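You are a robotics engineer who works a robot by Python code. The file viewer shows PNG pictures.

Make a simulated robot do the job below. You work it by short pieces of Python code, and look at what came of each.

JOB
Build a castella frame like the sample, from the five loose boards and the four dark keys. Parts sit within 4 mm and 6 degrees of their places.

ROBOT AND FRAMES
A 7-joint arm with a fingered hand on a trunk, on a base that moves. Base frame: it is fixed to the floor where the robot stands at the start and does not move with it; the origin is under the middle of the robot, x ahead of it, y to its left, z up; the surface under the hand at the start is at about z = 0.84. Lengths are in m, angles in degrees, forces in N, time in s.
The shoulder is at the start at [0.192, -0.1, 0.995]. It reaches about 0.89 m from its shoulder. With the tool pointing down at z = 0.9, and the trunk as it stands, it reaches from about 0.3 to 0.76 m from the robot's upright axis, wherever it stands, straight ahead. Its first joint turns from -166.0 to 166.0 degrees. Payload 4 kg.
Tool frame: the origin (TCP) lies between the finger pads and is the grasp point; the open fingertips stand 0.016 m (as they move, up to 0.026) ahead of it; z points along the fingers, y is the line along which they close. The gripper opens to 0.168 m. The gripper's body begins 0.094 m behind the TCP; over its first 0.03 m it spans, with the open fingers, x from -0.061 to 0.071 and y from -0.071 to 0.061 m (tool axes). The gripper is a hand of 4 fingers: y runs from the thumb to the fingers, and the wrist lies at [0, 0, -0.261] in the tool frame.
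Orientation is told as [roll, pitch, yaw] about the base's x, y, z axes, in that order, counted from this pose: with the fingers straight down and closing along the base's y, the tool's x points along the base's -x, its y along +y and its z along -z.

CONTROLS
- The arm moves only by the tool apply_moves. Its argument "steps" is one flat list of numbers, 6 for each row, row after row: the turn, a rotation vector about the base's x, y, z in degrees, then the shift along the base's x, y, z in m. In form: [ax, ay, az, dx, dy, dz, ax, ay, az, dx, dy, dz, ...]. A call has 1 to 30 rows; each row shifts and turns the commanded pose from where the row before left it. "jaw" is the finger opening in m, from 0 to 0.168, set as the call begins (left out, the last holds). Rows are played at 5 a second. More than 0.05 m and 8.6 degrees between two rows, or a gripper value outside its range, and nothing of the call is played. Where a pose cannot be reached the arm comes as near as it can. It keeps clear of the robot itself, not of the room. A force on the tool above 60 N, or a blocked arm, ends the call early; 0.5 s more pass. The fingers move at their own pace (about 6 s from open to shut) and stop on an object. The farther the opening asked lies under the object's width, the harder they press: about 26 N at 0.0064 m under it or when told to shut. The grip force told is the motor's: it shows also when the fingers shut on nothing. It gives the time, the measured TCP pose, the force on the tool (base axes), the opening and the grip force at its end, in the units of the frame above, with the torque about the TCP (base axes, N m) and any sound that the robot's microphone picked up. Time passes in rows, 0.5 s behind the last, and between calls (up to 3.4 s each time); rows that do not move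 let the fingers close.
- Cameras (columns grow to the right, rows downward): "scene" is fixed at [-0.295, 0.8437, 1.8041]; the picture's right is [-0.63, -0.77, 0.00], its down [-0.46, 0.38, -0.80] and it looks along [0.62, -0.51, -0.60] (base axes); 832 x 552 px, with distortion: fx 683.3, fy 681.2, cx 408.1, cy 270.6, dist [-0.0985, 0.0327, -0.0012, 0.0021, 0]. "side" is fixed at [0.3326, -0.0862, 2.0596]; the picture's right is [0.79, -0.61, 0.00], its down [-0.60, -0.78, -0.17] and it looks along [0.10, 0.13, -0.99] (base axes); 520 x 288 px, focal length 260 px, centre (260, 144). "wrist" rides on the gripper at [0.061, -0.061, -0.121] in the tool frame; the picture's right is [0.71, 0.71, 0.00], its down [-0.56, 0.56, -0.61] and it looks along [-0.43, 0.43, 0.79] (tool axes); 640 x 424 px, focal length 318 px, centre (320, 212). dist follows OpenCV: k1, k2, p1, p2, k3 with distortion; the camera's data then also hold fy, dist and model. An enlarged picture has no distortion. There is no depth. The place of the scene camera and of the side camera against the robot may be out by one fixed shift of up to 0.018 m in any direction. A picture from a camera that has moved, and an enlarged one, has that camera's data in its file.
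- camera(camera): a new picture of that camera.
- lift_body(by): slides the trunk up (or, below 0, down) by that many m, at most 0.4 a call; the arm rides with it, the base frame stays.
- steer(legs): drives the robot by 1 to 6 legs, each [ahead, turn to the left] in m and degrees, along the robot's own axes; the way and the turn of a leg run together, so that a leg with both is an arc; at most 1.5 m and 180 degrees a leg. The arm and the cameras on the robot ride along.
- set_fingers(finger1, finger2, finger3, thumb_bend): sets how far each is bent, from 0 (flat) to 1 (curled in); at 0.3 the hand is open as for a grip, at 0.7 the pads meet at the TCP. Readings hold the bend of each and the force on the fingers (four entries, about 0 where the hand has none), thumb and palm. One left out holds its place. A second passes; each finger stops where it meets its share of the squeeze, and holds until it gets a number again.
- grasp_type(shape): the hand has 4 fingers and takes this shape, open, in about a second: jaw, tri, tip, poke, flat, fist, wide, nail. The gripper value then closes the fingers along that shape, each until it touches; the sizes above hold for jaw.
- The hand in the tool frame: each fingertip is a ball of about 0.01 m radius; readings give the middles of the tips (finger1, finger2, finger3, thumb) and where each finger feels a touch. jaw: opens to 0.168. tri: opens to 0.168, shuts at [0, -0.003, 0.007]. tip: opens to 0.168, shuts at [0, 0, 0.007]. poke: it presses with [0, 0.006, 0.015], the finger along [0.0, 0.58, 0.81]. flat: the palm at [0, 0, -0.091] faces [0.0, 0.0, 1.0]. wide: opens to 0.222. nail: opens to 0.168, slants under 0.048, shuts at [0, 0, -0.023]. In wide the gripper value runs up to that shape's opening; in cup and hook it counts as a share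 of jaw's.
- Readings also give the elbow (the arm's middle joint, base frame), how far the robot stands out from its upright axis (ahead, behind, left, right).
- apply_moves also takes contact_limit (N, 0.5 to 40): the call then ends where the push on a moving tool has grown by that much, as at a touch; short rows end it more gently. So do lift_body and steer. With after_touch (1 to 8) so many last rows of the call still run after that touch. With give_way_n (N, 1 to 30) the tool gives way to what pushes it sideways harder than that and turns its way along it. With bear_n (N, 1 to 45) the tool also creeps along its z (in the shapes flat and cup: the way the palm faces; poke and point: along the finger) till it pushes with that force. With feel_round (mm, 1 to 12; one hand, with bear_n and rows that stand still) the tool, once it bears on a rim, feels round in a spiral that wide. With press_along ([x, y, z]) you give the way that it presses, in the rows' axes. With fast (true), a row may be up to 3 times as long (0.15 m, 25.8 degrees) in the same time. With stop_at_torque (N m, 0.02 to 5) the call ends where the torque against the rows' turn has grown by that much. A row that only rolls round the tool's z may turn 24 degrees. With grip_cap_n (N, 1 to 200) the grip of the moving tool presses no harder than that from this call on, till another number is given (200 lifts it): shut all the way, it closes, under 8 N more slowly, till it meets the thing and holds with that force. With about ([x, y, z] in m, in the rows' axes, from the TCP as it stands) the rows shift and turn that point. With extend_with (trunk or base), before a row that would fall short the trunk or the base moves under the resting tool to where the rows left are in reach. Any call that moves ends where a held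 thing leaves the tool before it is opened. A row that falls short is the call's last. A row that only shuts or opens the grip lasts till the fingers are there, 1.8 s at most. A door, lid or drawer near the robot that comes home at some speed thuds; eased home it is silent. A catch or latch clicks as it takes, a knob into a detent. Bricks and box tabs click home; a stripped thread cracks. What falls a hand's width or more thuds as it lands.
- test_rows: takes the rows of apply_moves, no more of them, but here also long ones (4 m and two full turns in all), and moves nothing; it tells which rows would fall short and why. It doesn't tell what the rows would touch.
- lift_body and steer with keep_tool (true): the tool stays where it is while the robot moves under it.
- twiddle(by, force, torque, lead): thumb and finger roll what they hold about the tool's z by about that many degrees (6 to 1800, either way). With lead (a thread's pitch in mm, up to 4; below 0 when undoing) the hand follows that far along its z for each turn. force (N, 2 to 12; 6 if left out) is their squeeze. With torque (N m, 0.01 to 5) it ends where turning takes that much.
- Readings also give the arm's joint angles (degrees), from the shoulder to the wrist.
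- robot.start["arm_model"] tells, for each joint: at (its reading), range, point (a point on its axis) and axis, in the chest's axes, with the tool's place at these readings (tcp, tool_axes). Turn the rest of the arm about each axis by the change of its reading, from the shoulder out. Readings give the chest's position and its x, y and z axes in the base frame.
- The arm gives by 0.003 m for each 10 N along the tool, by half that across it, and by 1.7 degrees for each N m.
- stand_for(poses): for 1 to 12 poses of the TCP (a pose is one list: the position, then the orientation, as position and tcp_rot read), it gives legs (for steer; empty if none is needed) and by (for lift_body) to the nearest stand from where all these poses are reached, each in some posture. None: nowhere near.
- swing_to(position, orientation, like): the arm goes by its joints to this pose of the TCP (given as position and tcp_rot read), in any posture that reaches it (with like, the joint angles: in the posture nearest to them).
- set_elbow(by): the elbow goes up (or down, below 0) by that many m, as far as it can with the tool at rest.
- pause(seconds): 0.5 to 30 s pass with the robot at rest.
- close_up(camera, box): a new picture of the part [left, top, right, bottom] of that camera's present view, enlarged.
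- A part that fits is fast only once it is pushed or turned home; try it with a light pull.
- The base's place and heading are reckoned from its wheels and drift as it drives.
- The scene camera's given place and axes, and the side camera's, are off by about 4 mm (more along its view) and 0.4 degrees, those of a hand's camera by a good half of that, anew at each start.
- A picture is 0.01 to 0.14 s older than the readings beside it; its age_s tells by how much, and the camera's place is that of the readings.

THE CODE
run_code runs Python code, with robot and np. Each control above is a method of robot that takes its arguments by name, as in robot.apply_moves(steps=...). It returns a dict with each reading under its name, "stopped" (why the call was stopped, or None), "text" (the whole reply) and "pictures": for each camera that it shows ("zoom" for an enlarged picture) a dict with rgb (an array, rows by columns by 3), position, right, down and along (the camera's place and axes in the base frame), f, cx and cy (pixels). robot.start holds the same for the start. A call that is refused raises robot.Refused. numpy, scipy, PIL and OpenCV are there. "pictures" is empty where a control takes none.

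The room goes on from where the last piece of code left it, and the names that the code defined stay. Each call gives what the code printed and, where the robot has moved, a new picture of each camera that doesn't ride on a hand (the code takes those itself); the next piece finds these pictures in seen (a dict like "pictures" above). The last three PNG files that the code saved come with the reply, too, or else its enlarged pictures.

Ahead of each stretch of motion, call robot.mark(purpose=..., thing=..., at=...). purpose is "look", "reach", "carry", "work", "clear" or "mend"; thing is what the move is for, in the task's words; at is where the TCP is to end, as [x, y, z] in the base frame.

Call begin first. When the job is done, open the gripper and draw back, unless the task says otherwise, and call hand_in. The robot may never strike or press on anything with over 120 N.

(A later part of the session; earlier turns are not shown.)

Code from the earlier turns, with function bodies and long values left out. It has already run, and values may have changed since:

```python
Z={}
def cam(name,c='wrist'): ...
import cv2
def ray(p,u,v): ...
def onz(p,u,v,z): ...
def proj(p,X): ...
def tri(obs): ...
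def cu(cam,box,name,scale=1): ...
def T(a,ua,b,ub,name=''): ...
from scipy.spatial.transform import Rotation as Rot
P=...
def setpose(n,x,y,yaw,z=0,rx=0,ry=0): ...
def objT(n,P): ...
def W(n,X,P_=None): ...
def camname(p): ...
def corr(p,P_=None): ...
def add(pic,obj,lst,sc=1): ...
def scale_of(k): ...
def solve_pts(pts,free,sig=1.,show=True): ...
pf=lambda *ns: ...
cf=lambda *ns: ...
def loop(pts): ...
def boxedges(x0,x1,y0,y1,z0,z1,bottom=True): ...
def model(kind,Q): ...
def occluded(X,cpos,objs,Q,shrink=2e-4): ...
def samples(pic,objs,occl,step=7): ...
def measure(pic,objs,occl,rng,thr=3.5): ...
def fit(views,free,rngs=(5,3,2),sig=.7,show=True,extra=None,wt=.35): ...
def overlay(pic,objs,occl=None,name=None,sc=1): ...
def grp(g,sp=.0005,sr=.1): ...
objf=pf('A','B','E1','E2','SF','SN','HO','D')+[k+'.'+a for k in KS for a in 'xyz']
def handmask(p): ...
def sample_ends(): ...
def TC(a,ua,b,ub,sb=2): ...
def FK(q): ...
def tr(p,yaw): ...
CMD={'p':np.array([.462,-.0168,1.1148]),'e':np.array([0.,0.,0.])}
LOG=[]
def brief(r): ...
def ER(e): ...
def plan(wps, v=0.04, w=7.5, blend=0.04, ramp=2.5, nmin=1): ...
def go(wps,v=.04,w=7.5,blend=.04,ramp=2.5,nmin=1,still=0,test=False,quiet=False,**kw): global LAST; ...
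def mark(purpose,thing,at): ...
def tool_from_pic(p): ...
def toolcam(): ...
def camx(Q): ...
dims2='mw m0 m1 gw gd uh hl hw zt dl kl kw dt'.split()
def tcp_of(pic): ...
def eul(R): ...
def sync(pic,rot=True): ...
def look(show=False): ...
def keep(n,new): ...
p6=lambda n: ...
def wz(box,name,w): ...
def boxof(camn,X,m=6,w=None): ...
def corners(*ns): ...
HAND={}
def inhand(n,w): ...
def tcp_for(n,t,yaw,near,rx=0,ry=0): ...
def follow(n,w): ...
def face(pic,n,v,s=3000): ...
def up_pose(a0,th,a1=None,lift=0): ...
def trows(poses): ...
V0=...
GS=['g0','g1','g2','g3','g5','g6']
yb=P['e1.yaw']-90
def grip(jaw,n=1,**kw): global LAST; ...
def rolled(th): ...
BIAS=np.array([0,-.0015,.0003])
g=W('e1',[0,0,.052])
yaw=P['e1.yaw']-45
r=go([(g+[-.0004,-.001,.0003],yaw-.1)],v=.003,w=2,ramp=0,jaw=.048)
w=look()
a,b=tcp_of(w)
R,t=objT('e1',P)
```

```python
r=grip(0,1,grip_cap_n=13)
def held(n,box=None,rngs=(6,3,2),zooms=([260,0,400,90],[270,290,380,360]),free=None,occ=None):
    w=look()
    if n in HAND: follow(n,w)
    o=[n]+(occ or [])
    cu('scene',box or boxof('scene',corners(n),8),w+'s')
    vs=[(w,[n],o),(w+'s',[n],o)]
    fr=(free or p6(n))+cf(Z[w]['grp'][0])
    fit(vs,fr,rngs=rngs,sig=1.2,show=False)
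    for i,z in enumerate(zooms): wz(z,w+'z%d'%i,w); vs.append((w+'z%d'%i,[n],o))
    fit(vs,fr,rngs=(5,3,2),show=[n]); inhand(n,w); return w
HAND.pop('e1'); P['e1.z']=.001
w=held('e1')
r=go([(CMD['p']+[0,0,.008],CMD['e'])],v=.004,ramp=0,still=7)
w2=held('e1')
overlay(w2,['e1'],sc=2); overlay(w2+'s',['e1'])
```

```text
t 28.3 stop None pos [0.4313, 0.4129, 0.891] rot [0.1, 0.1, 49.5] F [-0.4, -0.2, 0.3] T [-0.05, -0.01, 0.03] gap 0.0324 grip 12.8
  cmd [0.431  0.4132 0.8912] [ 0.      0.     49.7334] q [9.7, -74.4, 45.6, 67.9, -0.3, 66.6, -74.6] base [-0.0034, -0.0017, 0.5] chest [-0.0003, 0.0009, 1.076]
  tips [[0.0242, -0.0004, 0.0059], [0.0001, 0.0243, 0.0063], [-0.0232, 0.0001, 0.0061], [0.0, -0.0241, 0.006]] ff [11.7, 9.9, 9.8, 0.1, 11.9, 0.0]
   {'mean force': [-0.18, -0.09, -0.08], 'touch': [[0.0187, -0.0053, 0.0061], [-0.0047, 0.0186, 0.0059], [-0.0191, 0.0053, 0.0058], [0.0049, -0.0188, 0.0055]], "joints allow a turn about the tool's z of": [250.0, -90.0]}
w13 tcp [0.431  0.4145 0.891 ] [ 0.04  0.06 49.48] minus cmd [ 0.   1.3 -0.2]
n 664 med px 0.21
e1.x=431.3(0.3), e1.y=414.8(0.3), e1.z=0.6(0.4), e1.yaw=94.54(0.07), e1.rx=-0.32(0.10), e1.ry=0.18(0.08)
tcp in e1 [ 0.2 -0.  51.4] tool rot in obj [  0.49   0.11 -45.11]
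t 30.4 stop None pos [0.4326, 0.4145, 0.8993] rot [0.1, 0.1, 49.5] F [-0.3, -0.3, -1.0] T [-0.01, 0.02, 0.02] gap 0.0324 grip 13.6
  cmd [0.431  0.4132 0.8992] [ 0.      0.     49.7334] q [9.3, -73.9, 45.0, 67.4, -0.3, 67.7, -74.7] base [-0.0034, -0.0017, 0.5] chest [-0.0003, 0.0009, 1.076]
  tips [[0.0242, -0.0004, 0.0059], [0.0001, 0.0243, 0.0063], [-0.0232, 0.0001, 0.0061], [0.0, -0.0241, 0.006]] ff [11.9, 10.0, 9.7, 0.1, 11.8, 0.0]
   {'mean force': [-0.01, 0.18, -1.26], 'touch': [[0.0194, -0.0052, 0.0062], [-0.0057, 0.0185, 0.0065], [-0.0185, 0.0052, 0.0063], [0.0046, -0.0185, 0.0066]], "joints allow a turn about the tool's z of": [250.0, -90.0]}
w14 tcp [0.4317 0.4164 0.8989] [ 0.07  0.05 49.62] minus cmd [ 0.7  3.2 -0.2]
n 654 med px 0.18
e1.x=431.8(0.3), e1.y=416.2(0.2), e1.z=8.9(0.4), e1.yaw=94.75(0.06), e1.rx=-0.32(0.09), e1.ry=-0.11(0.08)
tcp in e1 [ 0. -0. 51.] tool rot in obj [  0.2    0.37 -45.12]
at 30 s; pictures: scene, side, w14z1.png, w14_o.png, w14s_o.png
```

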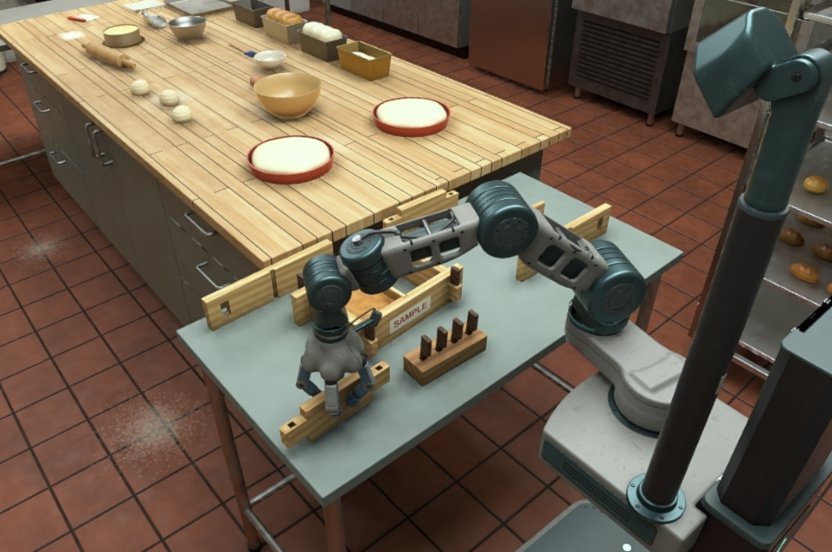

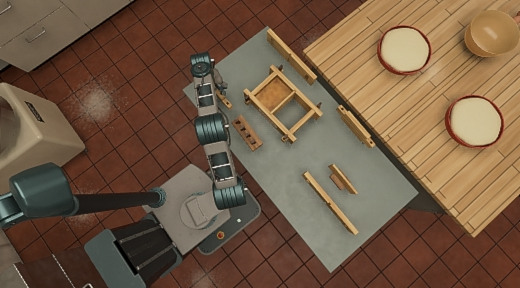

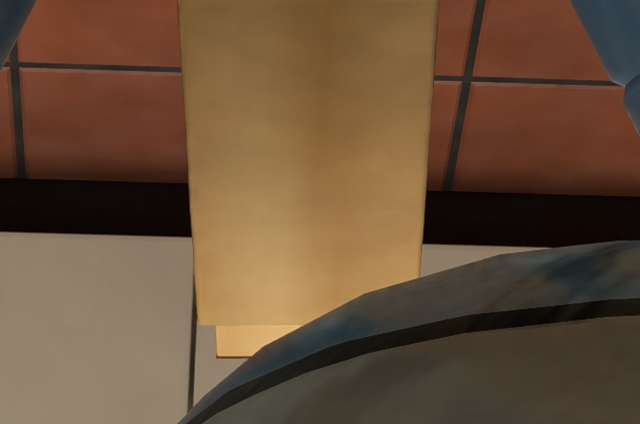

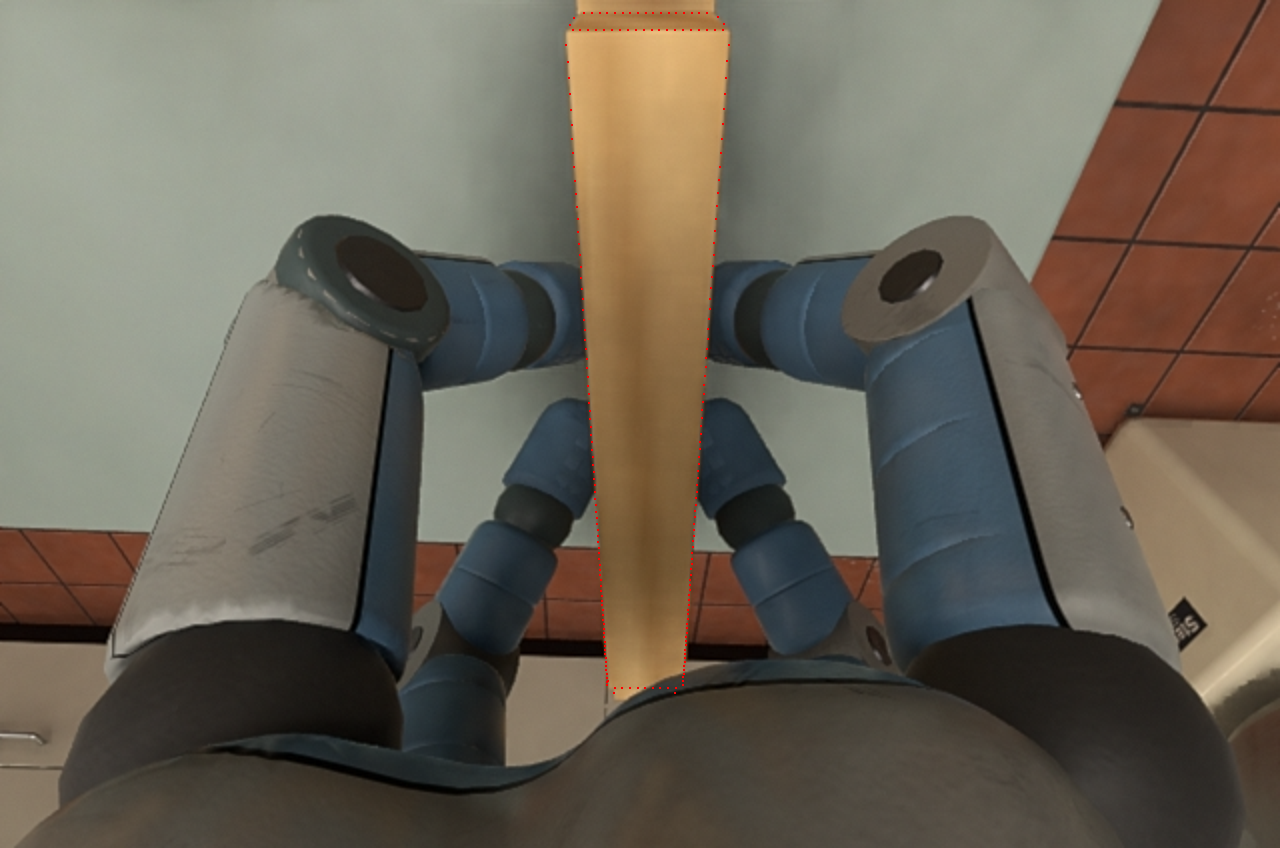

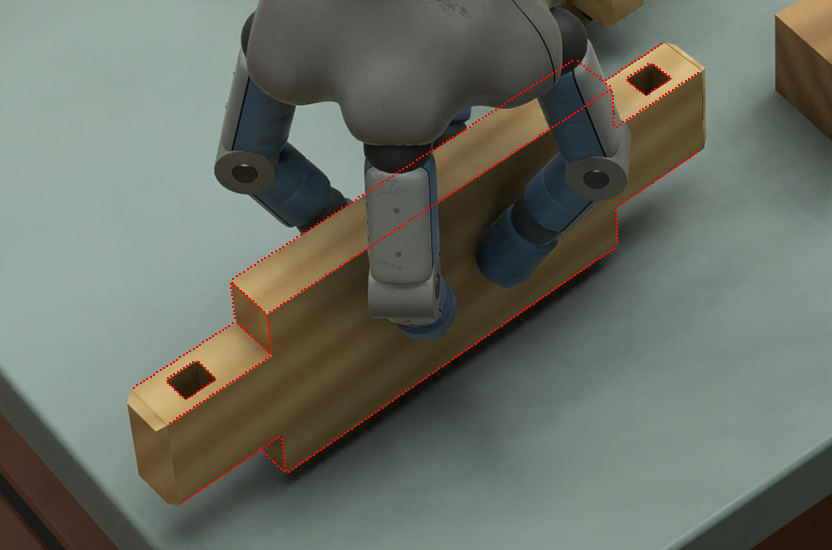

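```python
pre,e=tcp_for('e1',W('B',[.125,.01+.12+.016,.005]),P['B.yaw']-90,-43)
fin,_=tcp_for('e1',W('B',[.125,.01+.075,.0]),P['B.yaw']-90,-43)
mark('carry','end board',fin)
wps=[([.465,.40,1.012],CMD['e']),([.475,.03,1.012],[0,0,8]),([pre[0]+.004,pre[1],.995],e),(pre+[0,0,.045],e)]
r=go(wps,v=.028,w=6,blend=[.025,.10,.04],ramp=4)
w=look(); follow('e1',w)
overlay(w,['e1','B','D'],sc=2)
cu('scene',boxof('scene',np.vstack([corners('e1'),W('B',[[.165,0,0],[.06,0,.08]])])),w+'s'); overlay(w+'s',['e1','B'])
```

```text
t 37.7 stop None pos [0.3784, -0.197, 0.9393] rot [0.0, 0.3, -43.3] F [-0.8, 0.4, -1.6] T [0.03, 0.0, -0.01] gap 0.0329 grip 13.1
  cmd [ 0.3763 -0.1973  0.9399] [  0.2035   0.3692 -43.5913] q [81.9, -75.4, 1.4, 123.9, -0.3, 55.0, -52.8] base [-0.0034, -0.0017, 0.5] chest [-0.0004, 0.0006, 1.0759]
  tips [[0.0242, -0.0004, 0.0059], [0.0001, 0.0243, 0.0063], [-0.0237, 0.0004, 0.0049], [0.0, -0.0241, 0.006]] ff [11.5, 10.9, 10.7, 0.0, 11.6, 0.0]
   {'touch': [[0.0189, -0.0053, 0.0057], [-0.0045, 0.0187, 0.0062], [-0.0184, 0.0052, 0.0051], [0.0049, -0.0188, 0.0056]], "joints allow a turn about the tool's z of": [230.0, -120.0]}
w15 tcp [ 0.3769 -0.1957  0.9389] [  0.     0.3  -43.42] minus cmd [ 0.6  1.6 -1. ]
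at 38 s; pictures: scene, side, w15_o.png, w15s.png, w15s_o.png
```

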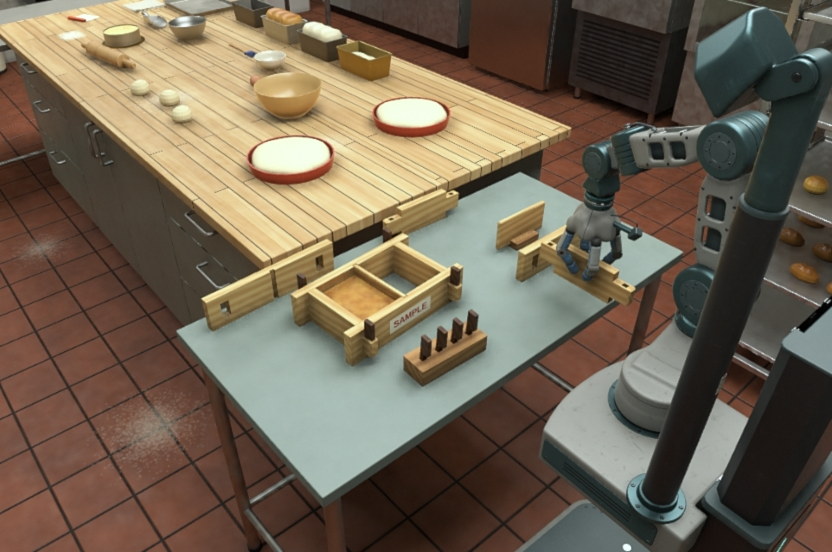

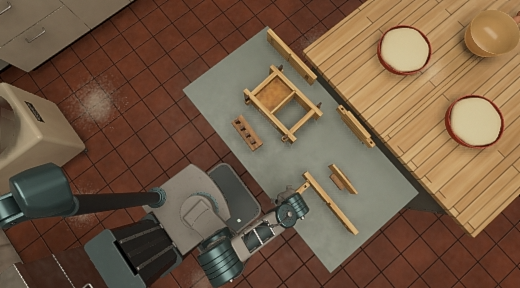

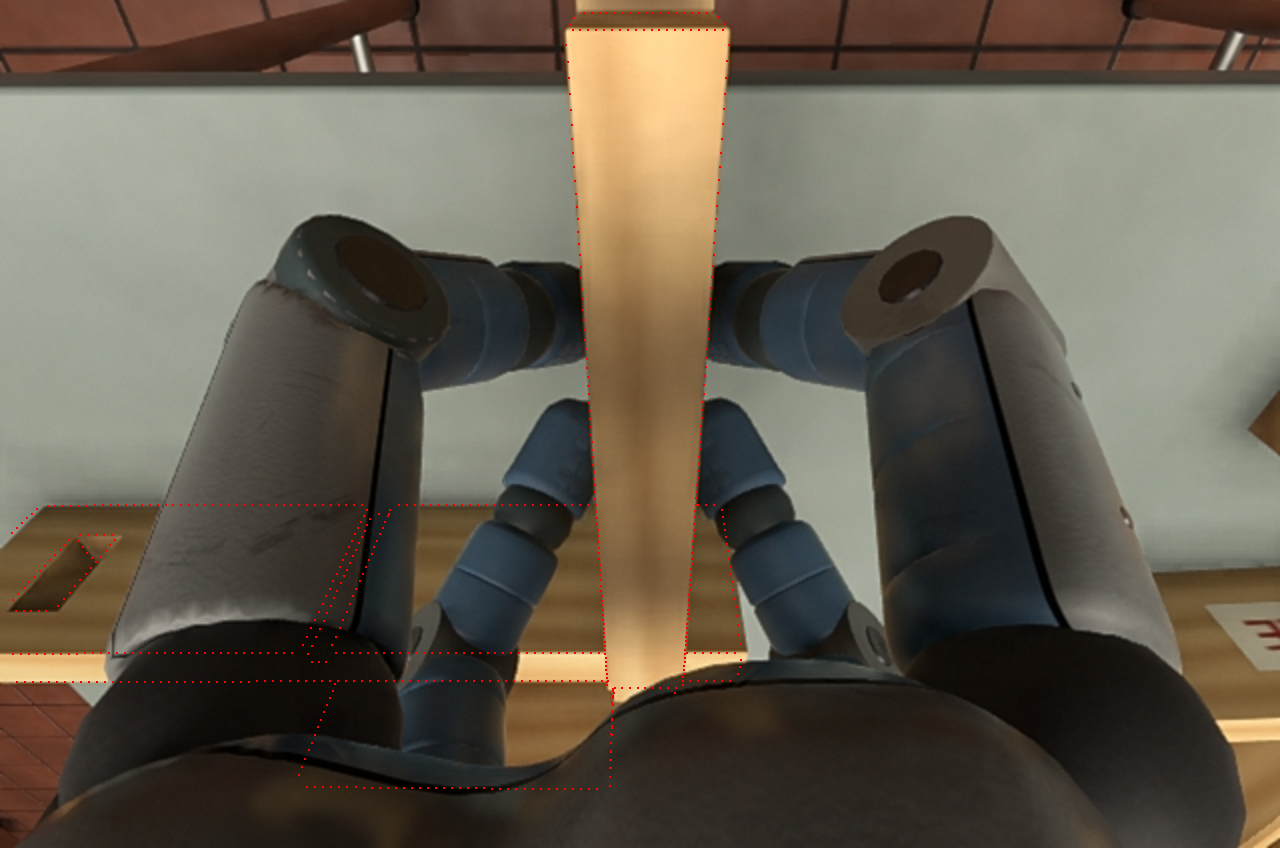

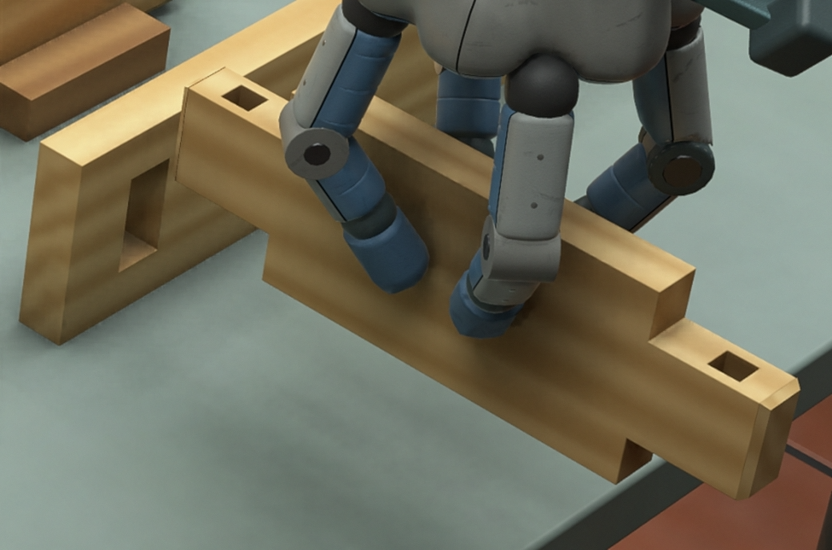

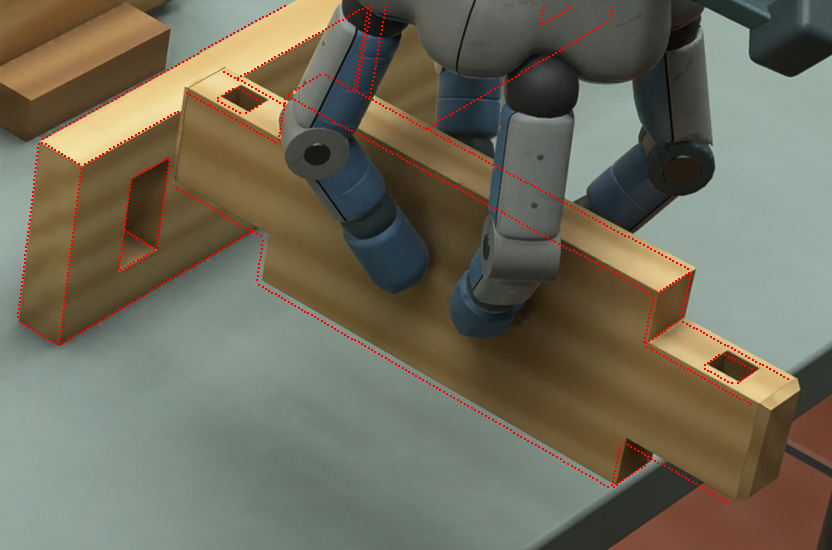

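```python
HM={'board':[[(0,848),(50,848),(60,760),(104,650),(255,285),(285,228),(330,210),(420,246),(590,258),(590,370),(450,392),(428,400),(415,605),(440,595),(500,470),(560,395),(595,398),(597,490),(520,650),(508,765),(560,755),(625,690),(770,655),(700,505),(697,398),(745,398),(850,600),(880,615),(862,400),(840,385),(705,370),(708,258),(880,245),(950,210),(1000,225),(1070,345),(1190,680),(1250,800),(1250,848)]]}
def setmask(name,kind):
    p=Z[name]; Hh,Ww=p['rgb'].shape[:2]; m=np.zeros((Hh,Ww),np.uint8)
    for poly in HM[kind]:
        q=(np.array(poly)/2-[320,212])/317.5*p['f']+[p['cx'],p['cy']]; cv2.fillPoly(m,[np.round(q).astype(np.int32)],1)
    p['mask']=cv2.dilate(m,np.ones((7,7),np.uint8))>0
keep('e1','H15')
wz([260,0,400,90],'w15a',w); wz([250,245,400,360],'w15b',w); wz([0,245,110,350],'w15c',w)
for k in('w15','w15a','w15b','w15c'): setmask(k,'board')
cu('side',[275,160,365,240],'w15t',2); cu('scene',[490,195,560,260],'s8')
o=['H15','B','D']
VN=[('w15',['H15','B'],o),('w15a',['H15'],o),('w15b',['H15','B'],o),('w15c',['B'],o),('w15s',['H15','B'],o),('w15t',['B','D'],o),('s8',['D'],o)]
fit(VN,p6('H15')+cf('g15'),rngs=(7,4,2),sig=1.2)
V0+=VN; GS+=['g15']
fit(V0,dims2+objf+pf('F1')+p6('H15')+cf('scene','side','wrist',*GS),extra=camx,rngs=(3,2),sig=1.0,show=['zt','B','H15','g15','scene','wrist','D','dl','dt','mw','A','E2']); sample_ends()
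keep('H15','e1'); inhand('e1','w15'); print(tcp_of('w15')[0]-CMD['p'])
def rel(n,base,pts):
    R,t=objT(base,P); Rn,_=objT(n,P)
    print(n,'in',base,np.round((W(n,pts)-t)@R*1000,1).tolist(),'rot',np.round(Rot.from_matrix(R.T@Rn).as_euler('xyz',degrees=True),2))
rel('e1','B',[[.12,0,.04],[.075,0,.04]])
overlay('w15b',o);overlay('w15t',o,sc=2);overlay('w15s',o)
```

```text
n 1324 med px 0.22
H15.x=376.3(0.3), H15.y=-197.5(0.4), H15.z=50.1(0.2), H15.yaw=1.60(0.05), H15.rx=-0.51(0.20), H15.ry=0.15(0.07), g15.x=-0.2(0.3), g15.y=-1.0(0.3), g15.z=0.5(0.3), g15.rx=0.01(0.03), g15.ry=0.01(0.05), g15.rz=-0.05(0.03)
n 7954 med px 0.16
mw=21.0(0.1), zt=839.4(0.6), dl=80.8(0.3), dt=10.2(0.3), A.x=826.1(0.5), A.y=325.8(0.9), A.yaw=93.53(0.08), B.x=526.2(0.7), B.y=-317.1(0.6), B.yaw=91.61(0.07), E2.x=846.5(0.6), E2.y=-128.4(0.9), E2.yaw=90.04(0.12), D.x=645.8(0.7), D.y=-284.6(0.8), D.yaw=90.47(0.16), H15.x=377.1(0.6), H15.y=-196.9(0.5), H15.z=49.6(0.3), H15.yaw=1.69(0.08), H15.rx=-0.40(0.17), H15.ry=0.14(0.07), scene.x=-5.5(1.0), scene.y=6.3(0.9), scene.z=5.2(1.1), scene.rx=0.19(0.03), scene.ry=-0.15(0.06), scene.rz=-0.28(0.04), wrist.x=-0.9(0.2), wrist.y=1.0(0.7), wrist.z=2.0(0.4), wrist.rx=-0.00(0.07), wrist.ry=-0.09(0.07), wrist.rz=-0.04(0.06), g15.x=-0.2(0.4), g15.y=-0.6(0.4), g15.z=0.2(0.3), g15.rx=-0.03(0.06), g15.ry=0.01(0.07), g15.rz=-0.01(0.06)
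tcp in e1 [-0.5  0.3 50. ] tool rot in obj [  0.36   0.48 -45.12]
[ 0.0004  0.001  -0.0008]
e1 in B [[124.7, 25.5, 89.3], [124.7, 70.5, 89.4]] rot [ -0.4    0.14 -89.92]
at 38 s; pictures: w15b_o.png, w15t_o.png, w15s_o.png
```

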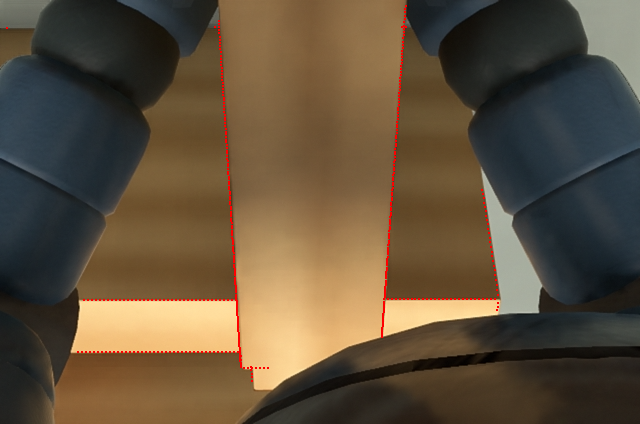

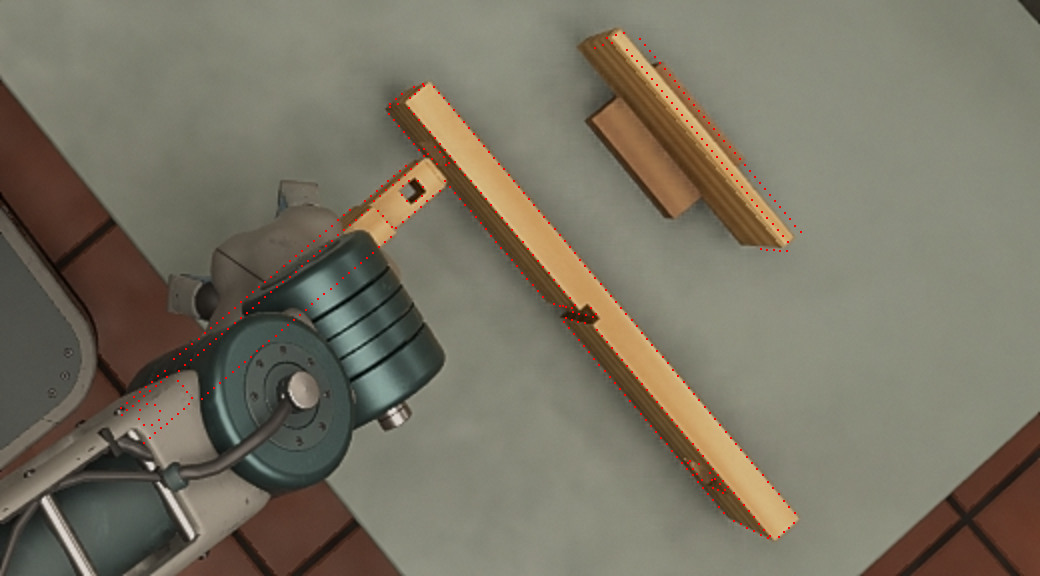

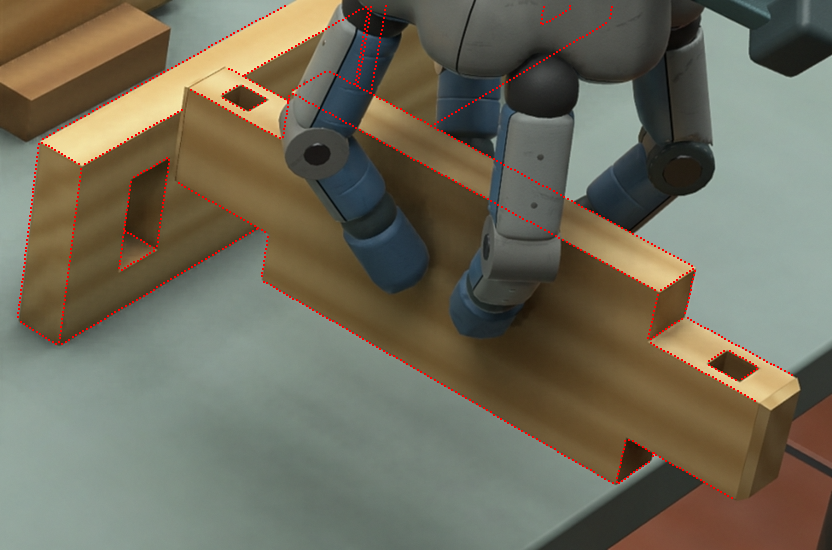

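```python
def goal(n,base,X,yawrel,w,rx=0,ry=0,gain=1):
    p,e=tcp_for(n,W(base,X),P[base+'.yaw']+yawrel,CMD['e'][2],rx,ry)
    a,b=tcp_of(w); de=eul(b)-CMD['e']; de[2]=(de[2]+180)%360-180
    return p-gain*(a-CMD['p']),e-gain*de
def meas_end(n,u,others=(),movB=False,side=True,pics=True):
    w=look(); follow(n,w); o=[n,'B']+list(others)
    wz([260,0,400,90],w+'a',w); wz([240,270,400,385],w+'b',w); wz([0,270,110,400] if u>0 else [530,270,640,400],w+'c',w)
    for k in('','a','b','c'): setmask(w+k,'board')
    cu('scene',boxof('scene',np.vstack([corners(n),W('B',[[u+.04,0,0],[u-.04,0,.08]])])),w+'s')
    cu('scene',boxof('scene',W('B',[[u+.04,-.03,0],[u-.04,-.01,.08],[u,.06,0]]),3),w+'m')
    vs=[(w,[n,'B'],o),(w+'a',[n],o),(w+'b',[n,'B'],o),(w+'c',['B'],o),(w+'s',[n,'B'],o),(w+'m',[n,'B'],o)]
    if side: cu('side',boxof('side',corners('B'),8),w+'t',2); vs.append((w+'t',['B',n],o))
    fit(vs,p6(n)+cf(Z[w]['grp'][0])+(pf('B')+['B.rx'] if movB else []),rngs=(8,4,2),sig=1.,show=[n,'B'])
    inhand(n,w); rel(n,'B',[[.12,0,.04],[.075,0,.04],[-.075,0,0]]); print('tcp-cmd',np.round((tcp_of(w)[0]-CMD['p'])*1000,1))
    if pics: overlay(w+'b',o);overlay(w+'m',o)
    return w
p,e=goal('e1','B',[.125,.12+.016,.0012],-90,'w15')
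r=go([(p+[-.003,0,.008],e),(p,e)],v=.014,ramp=3,blend=.004,still=1)
w=meas_end('e1',.125)
```

```text
t 39.6 stop None pos [0.3872, -0.195, 0.8911] rot [0.4, 0.4, -43.5] F [-0.3, 0.2, -1.9] T [-0.02, 0.02, 0.02] gap 0.033 grip 13.2
  cmd [ 0.3858 -0.1967  0.8915] [  0.5844   0.5564 -43.6703] q [80.9, -74.1, 8.4, 126.7, -0.9, 44.9, -52.7] base [-0.0034, -0.0017, 0.5] chest [-0.0003, 0.0006, 1.0759]
  tips [[0.0237, 0.0001, 0.0059], [0.0004, 0.0243, 0.0046], [-0.0241, 0.0, 0.006], [0.0, -0.0241, 0.006]] ff [12.3, 10.5, 10.2, 0.0, 12.3, 0.0]
   {'touch': [[0.0191, -0.0049, 0.0058], [-0.0051, 0.0192, 0.0048], [-0.0189, 0.0047, 0.006], [0.0052, -0.019, 0.0064]], "joints allow a turn about the tool's z of": [230.0, -120.0]}
w16 tcp [ 0.3855 -0.1961  0.8908] [  0.47   0.31 -43.43] minus cmd [-0.3  0.6 -0.7]
n 1393 med px 0.18
e1.x=386.7(0.2), e1.y=-195.8(0.2), e1.z=1.1(0.1), e1.yaw=1.71(0.05), e1.rx=0.51(0.14), e1.ry=-0.35(0.06)
tcp in e1 [-0.7  0.3 50.3] tool rot in obj [ -0.14   0.24 -45.14]
e1 in B [[125.0, 16.2, 41.8], [124.9, 61.2, 41.5], [125.0, 211.0, 0.6]] rot [  0.51  -0.35 -89.89]
tcp-cmd [-0.1  0.8 -0.7]
at 40 s; pictures: scene, side, w16t.png, w16b_o.png, w16m_o.png
```

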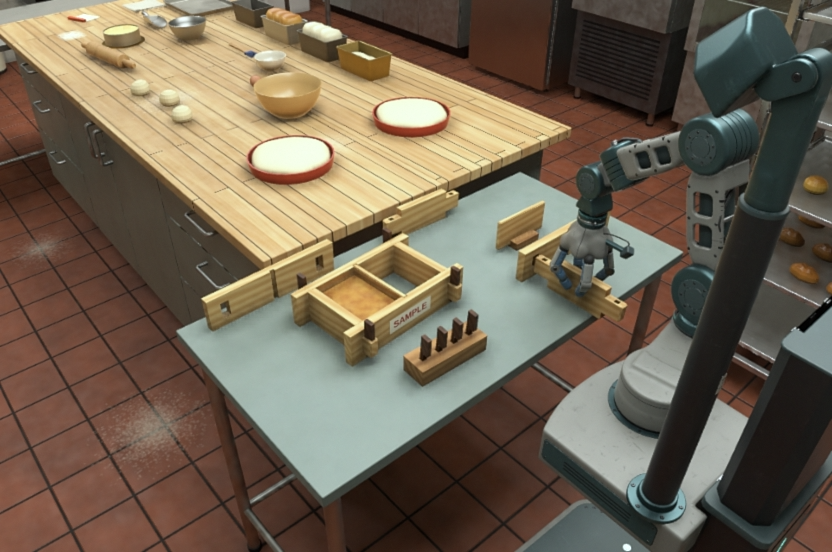

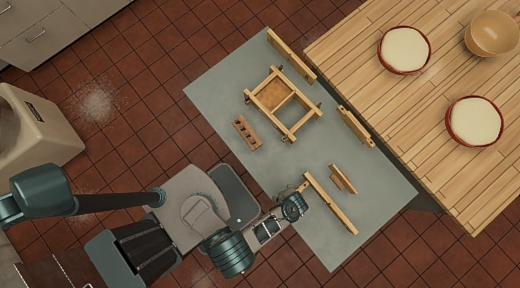

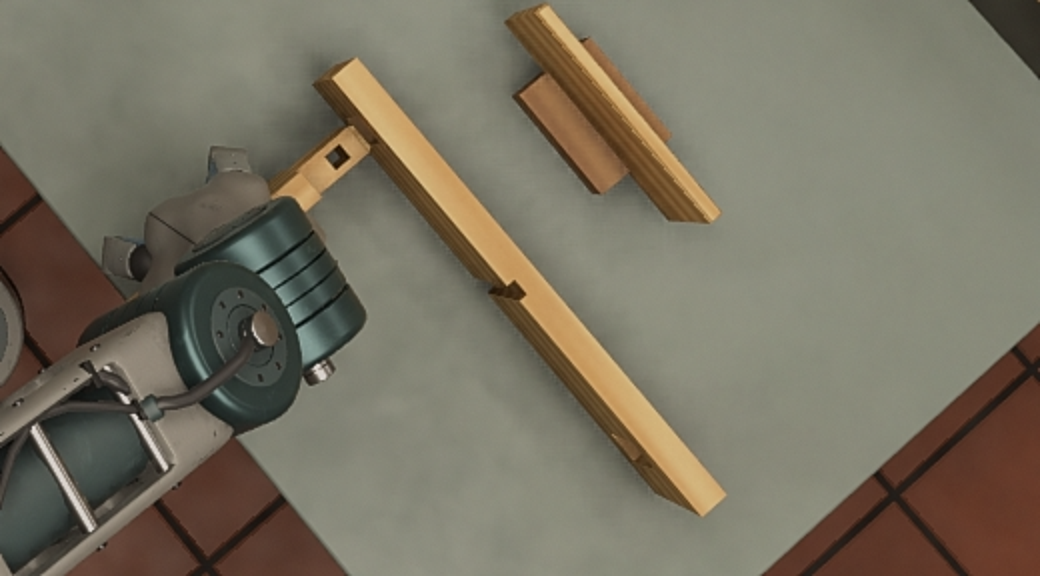

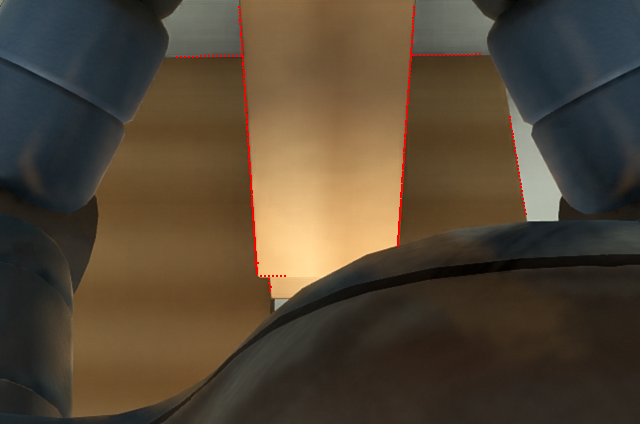

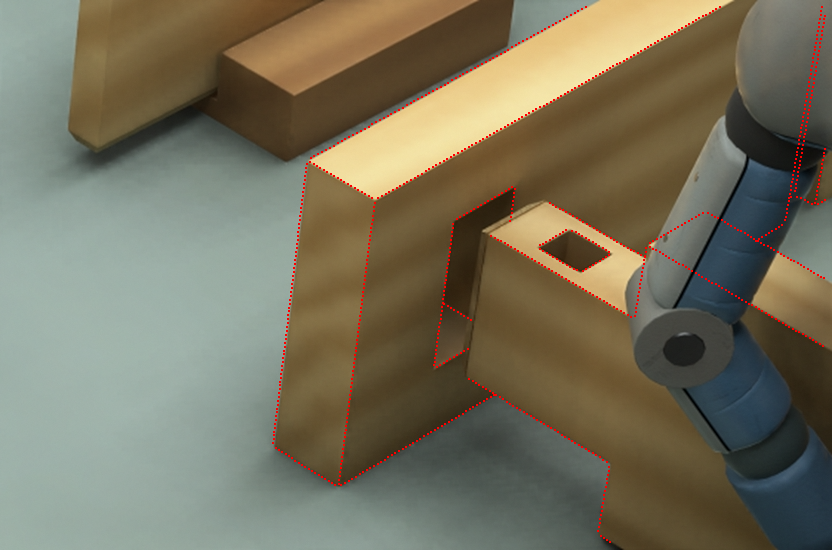

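```python
def nudge(base,d,rot=(0,0,0),**kw):
    R,_=objT(base,P); e=(Rot.from_rotvec(R@np.array(rot,float),degrees=True)*ER(CMD['e'])).as_euler('xyz',degrees=True); e[2]+=360*np.round((CMD['e'][2]-e[2])/360)
    kw.setdefault('v',.002); kw.setdefault('ramp',0)
    return go([(CMD['p']+R@np.array(d)/1000,e)],**kw)
# B axes: u ~ +y, v ~ -x
r=nudge('B',[0,-6,-.8],(.3,.35,0))
w=meas_end('e1',.125,side=False)
```

```text
t 41.0 stop None pos [0.3924, -0.197, 0.8906] rot [0.5, 0.4, -43.4] F [0.7, -0.1, 0.2] T [-0.02, 0.1, 0.0] gap 0.0331 grip 12.9
  cmd [ 0.3918 -0.1965  0.8907] [  0.1249   0.5188 -43.6746] q [80.3, -73.4, 9.3, 125.6, -0.8, 45.1, -52.8] base [-0.0034, -0.0017, 0.5] chest [-0.0004, 0.0006, 1.0759]
  tips [[0.0237, 0.0001, 0.0059], [0.0004, 0.0243, 0.0046], [-0.0239, -0.0003, 0.0052], [0.0, -0.0241, 0.006]] ff [12.8, 10.3, 10.6, 0.0, 12.5, 0.1]
   {'touch': [[0.0185, -0.0055, 0.0066], [-0.0046, 0.0186, 0.0051], [-0.0195, 0.0061, 0.0059], [0.0054, -0.0192, 0.0057]], "joints allow a turn about the tool's z of": [230.0, -120.0]}
w17 tcp [ 0.3903 -0.1959  0.89  ] [  0.51   0.32 -43.4 ] minus cmd [-1.5  0.7 -0.7]
n 1229 med px 0.23
e1.x=391.8(0.2), e1.y=-196.2(0.2), e1.z=0.4(0.2), e1.yaw=1.65(0.06), e1.rx=0.43(0.14), e1.ry=0.17(0.06)
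tcp in e1 [-0.6  0.2 50.1] tool rot in obj [  0.3   -0.08 -45.11]
e1 in B [[124.4, 10.8, 40.0], [124.3, 55.8, 40.2], [124.5, 205.9, 0.6]] rot [  0.43   0.17 -89.96]
tcp-cmd [-0.5  0.1 -0.7]
at 41 s; pictures: scene, side, w17m.png, w17b_o.png, w17m_o.png
```

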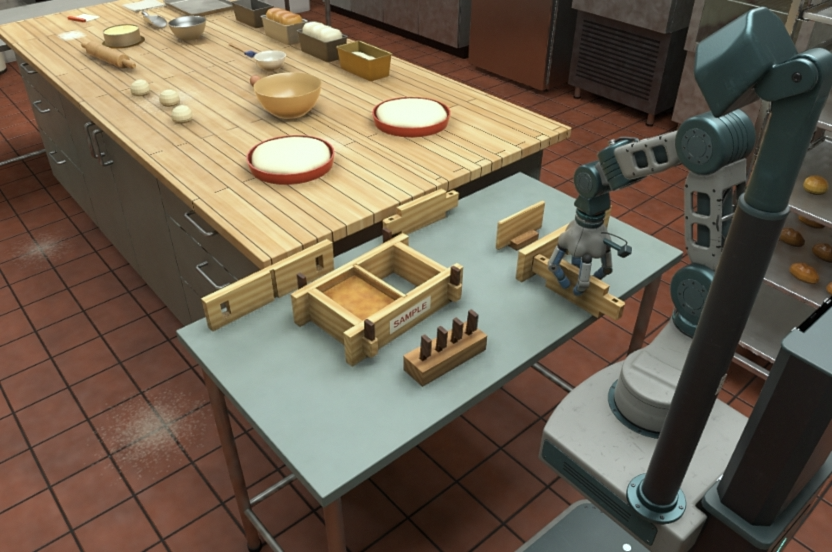

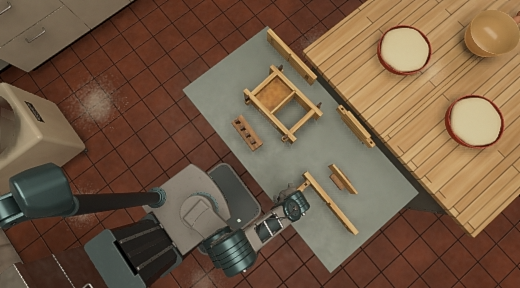

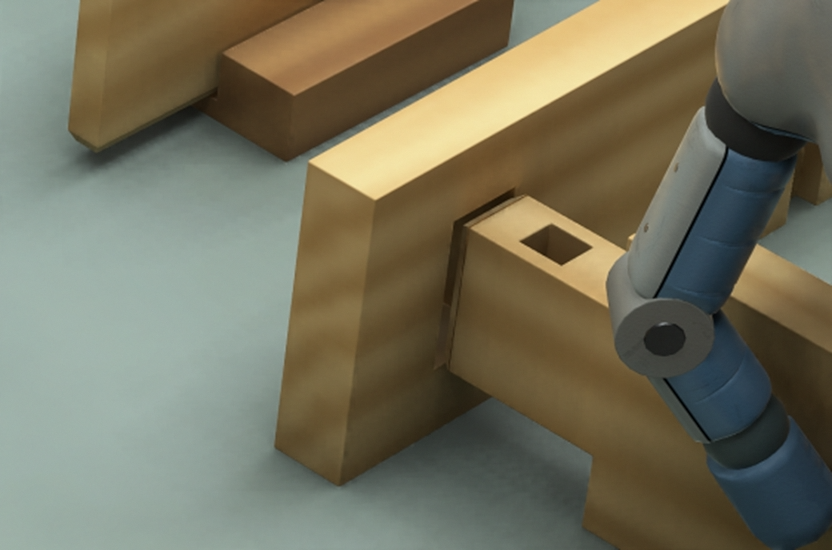

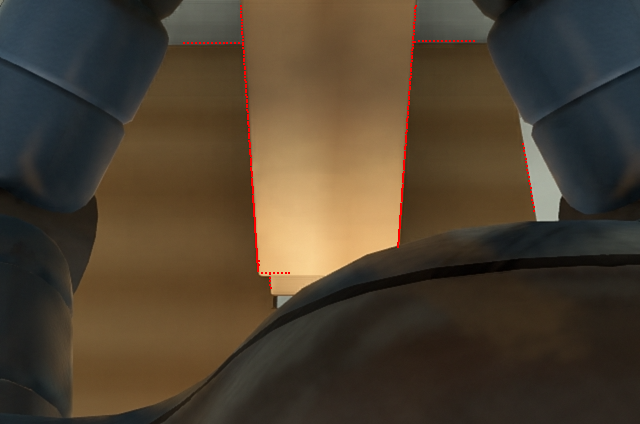

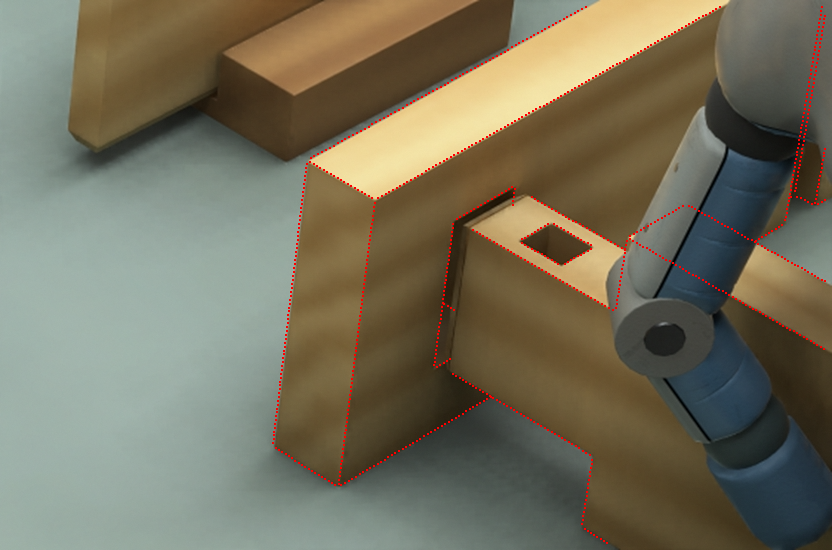

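```python
Rb,_=objT('B',P)
r=go([(CMD['p']+Rb@[.0006,-.002,0],CMD['e']),(CMD['p']+Rb@[.0006,-.008,0],CMD['e'])],v=.0017,ramp=0,blend=.0005)
keep('B','B0')
w=meas_end('e1',.125,movB=True); overlay(w+'m',['B0'],['B0','e1'],name='chk')
```

```text
t 42.5 stop None pos [0.3992, -0.194, 0.8903] rot [0.3, 0.4, -43.4] F [0.0, 0.2, -1.0] T [-0.01, 0.02, 0.01] gap 0.0323 grip 13.0
  cmd [ 0.3998 -0.1957  0.8907] [  0.1249   0.5188 -43.6746] q [79.3, -72.8, 10.2, 124.4, -0.7, 45.5, -52.4] base [-0.0034, -0.0017, 0.5] chest [-0.0004, 0.0006, 1.0759]
  tips [[0.0237, 0.0001, 0.0059], [0.0004, 0.0243, 0.0046], [-0.0239, -0.0003, 0.0052], [0.0, -0.0219, 0.0062]] ff [13.0, 10.0, 10.8, 0.1, 12.6, 0.0]
   {'touch': [[0.0187, -0.005, 0.0066], [-0.0041, 0.0195, 0.0056], [-0.0198, 0.0044, 0.0051], [0.0048, -0.0193, 0.0061]], "joints allow a turn about the tool's z of": [230.0, -120.0]}
w18 tcp [ 0.3982 -0.1952  0.8916] [  0.22   0.42 -43.55] minus cmd [-1.5  0.5  0.9]
n 1423 med px 0.18
e1.x=399.2(0.2), e1.y=-194.8(0.2), e1.z=0.3(0.2), e1.yaw=1.39(0.06), e1.rx=0.16(0.13), e1.ry=0.20(0.06), B.x=526.1(0.1), B.y=-317.0(0.1), B.yaw=91.61(0.05), B.rx=0.02(0.09)
tcp in e1 [-0.7  0.3 50.6] tool rot in obj [  0.25   0.24 -44.95]
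e1 in B [[125.1, 3.2, 39.8], [125.3, 48.2, 40.0], [126.0, 198.4, 0.5]] rot [  0.16   0.18 -90.22]
tcp-cmd [-1.1  1.  -0.4]
at 43 s; pictures: scene, side, w18b_o.png, w18m_o.png, chk.png
```

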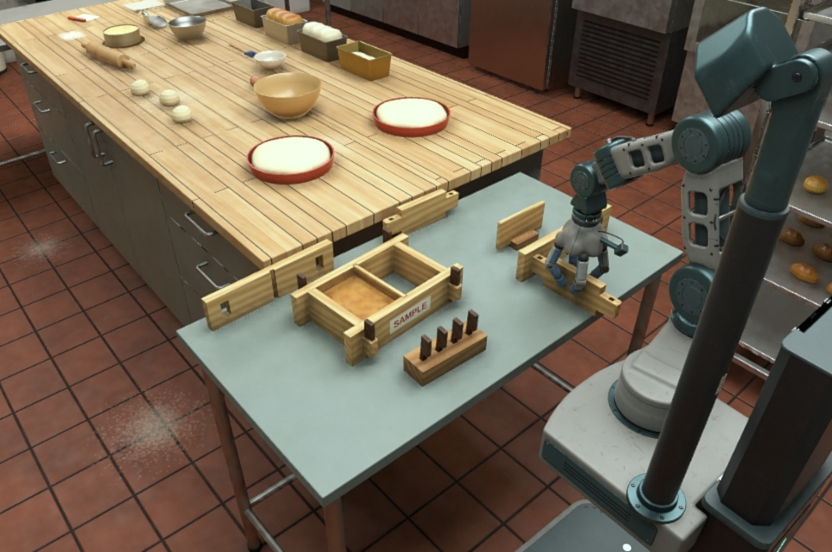

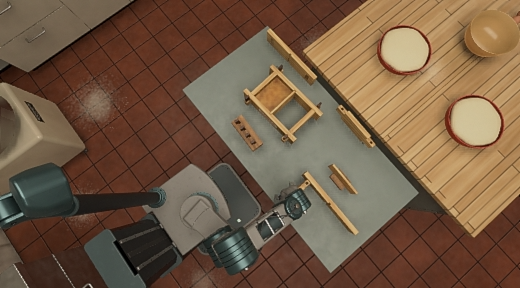

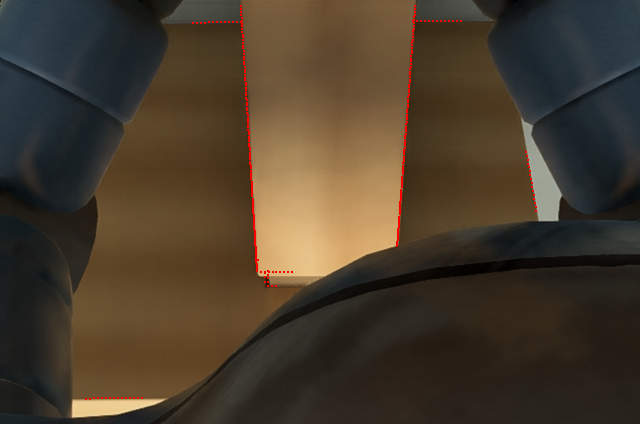

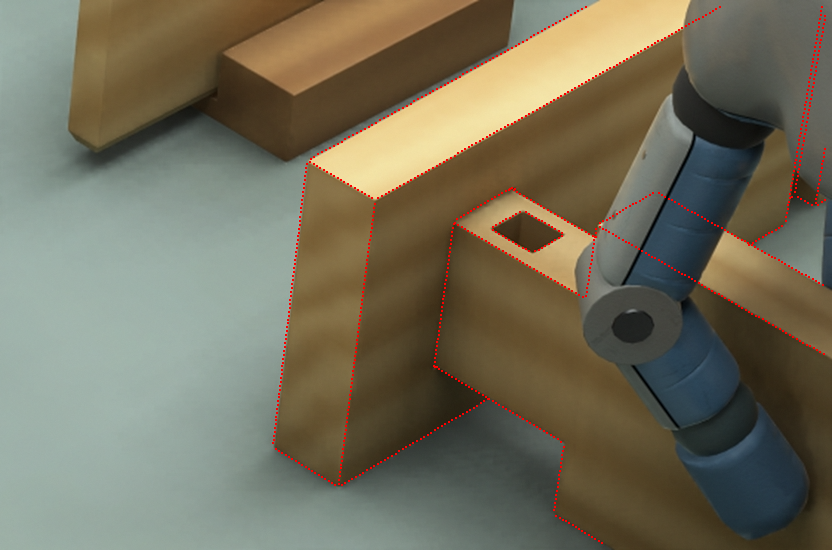

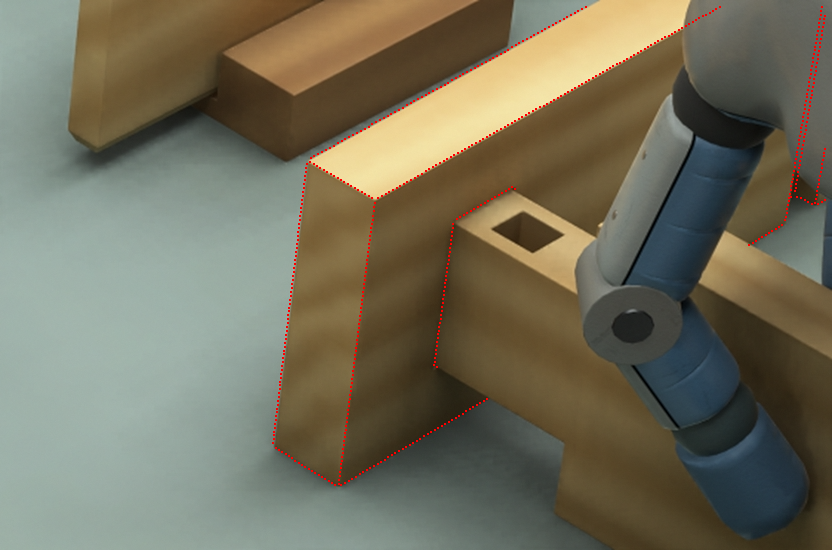

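```python
mark('work','end board',fin)
r=nudge('B',[-.2,-20,0.1],v=.0028)
w=meas_end('e1',.125,movB=True,pics=False); overlay(w+'m',['B0'],['B0','e1'],name='chk')
```

```text
t 44.7 stop None pos [0.4208, -0.1951, 0.8911] rot [0.3, 0.4, -43.4] F [-0.6, 1.6, -0.2] T [-0.07, 0.06, 0.02] gap 0.0323 grip 13.7
  cmd [ 0.4198 -0.1953  0.8908] [  0.1249   0.5188 -43.6746] q [77.0, -70.5, 12.9, 120.7, -0.8, 46.5, -52.5] base [-0.0034, -0.0017, 0.5] chest [-0.0004, 0.0006, 1.0759]
  tips [[0.0237, 0.0001, 0.0059], [-0.0005, 0.0242, 0.006], [-0.0239, -0.0003, 0.0052], [0.0, -0.0219, 0.0062]] ff [13.0, 10.4, 10.2, 0.0, 13.4, 0.0]
   {'touch': [[0.0189, -0.0048, 0.0061], [-0.0045, 0.0192, 0.0049], [-0.0189, 0.0051, 0.0056], [0.0052, -0.0186, 0.0057]], "joints allow a turn about the tool's z of": [230.0, -120.0]}
w19 tcp [ 0.4194 -0.1963  0.8895] [  0.29   0.51 -43.5 ] minus cmd [-0.4 -0.9 -1.3]
n 1272 med px 0.18
e1.x=420.7(0.2), e1.y=-196.3(0.3), e1.z=-0.2(0.2), e1.yaw=1.73(0.07), e1.rx=0.25(0.12), e1.ry=0.24(0.07), B.x=526.3(0.2), B.y=-317.4(0.1), B.yaw=91.50(0.07), B.rx=0.01(0.11)
tcp in e1 [-0.7  0.1 50.4] tool rot in obj [  0.26   0.12 -45.21]
e1 in B [[124.1, -17.8, 39.3], [123.9, 27.2, 39.5], [123.5, 177.4, 0.1]] rot [  0.25   0.24 -89.76]
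tcp-cmd [ 0.5 -1.1 -1.2]
at 45 s; pictures: scene, side, w19m.png, w19t.png, chk.png
```

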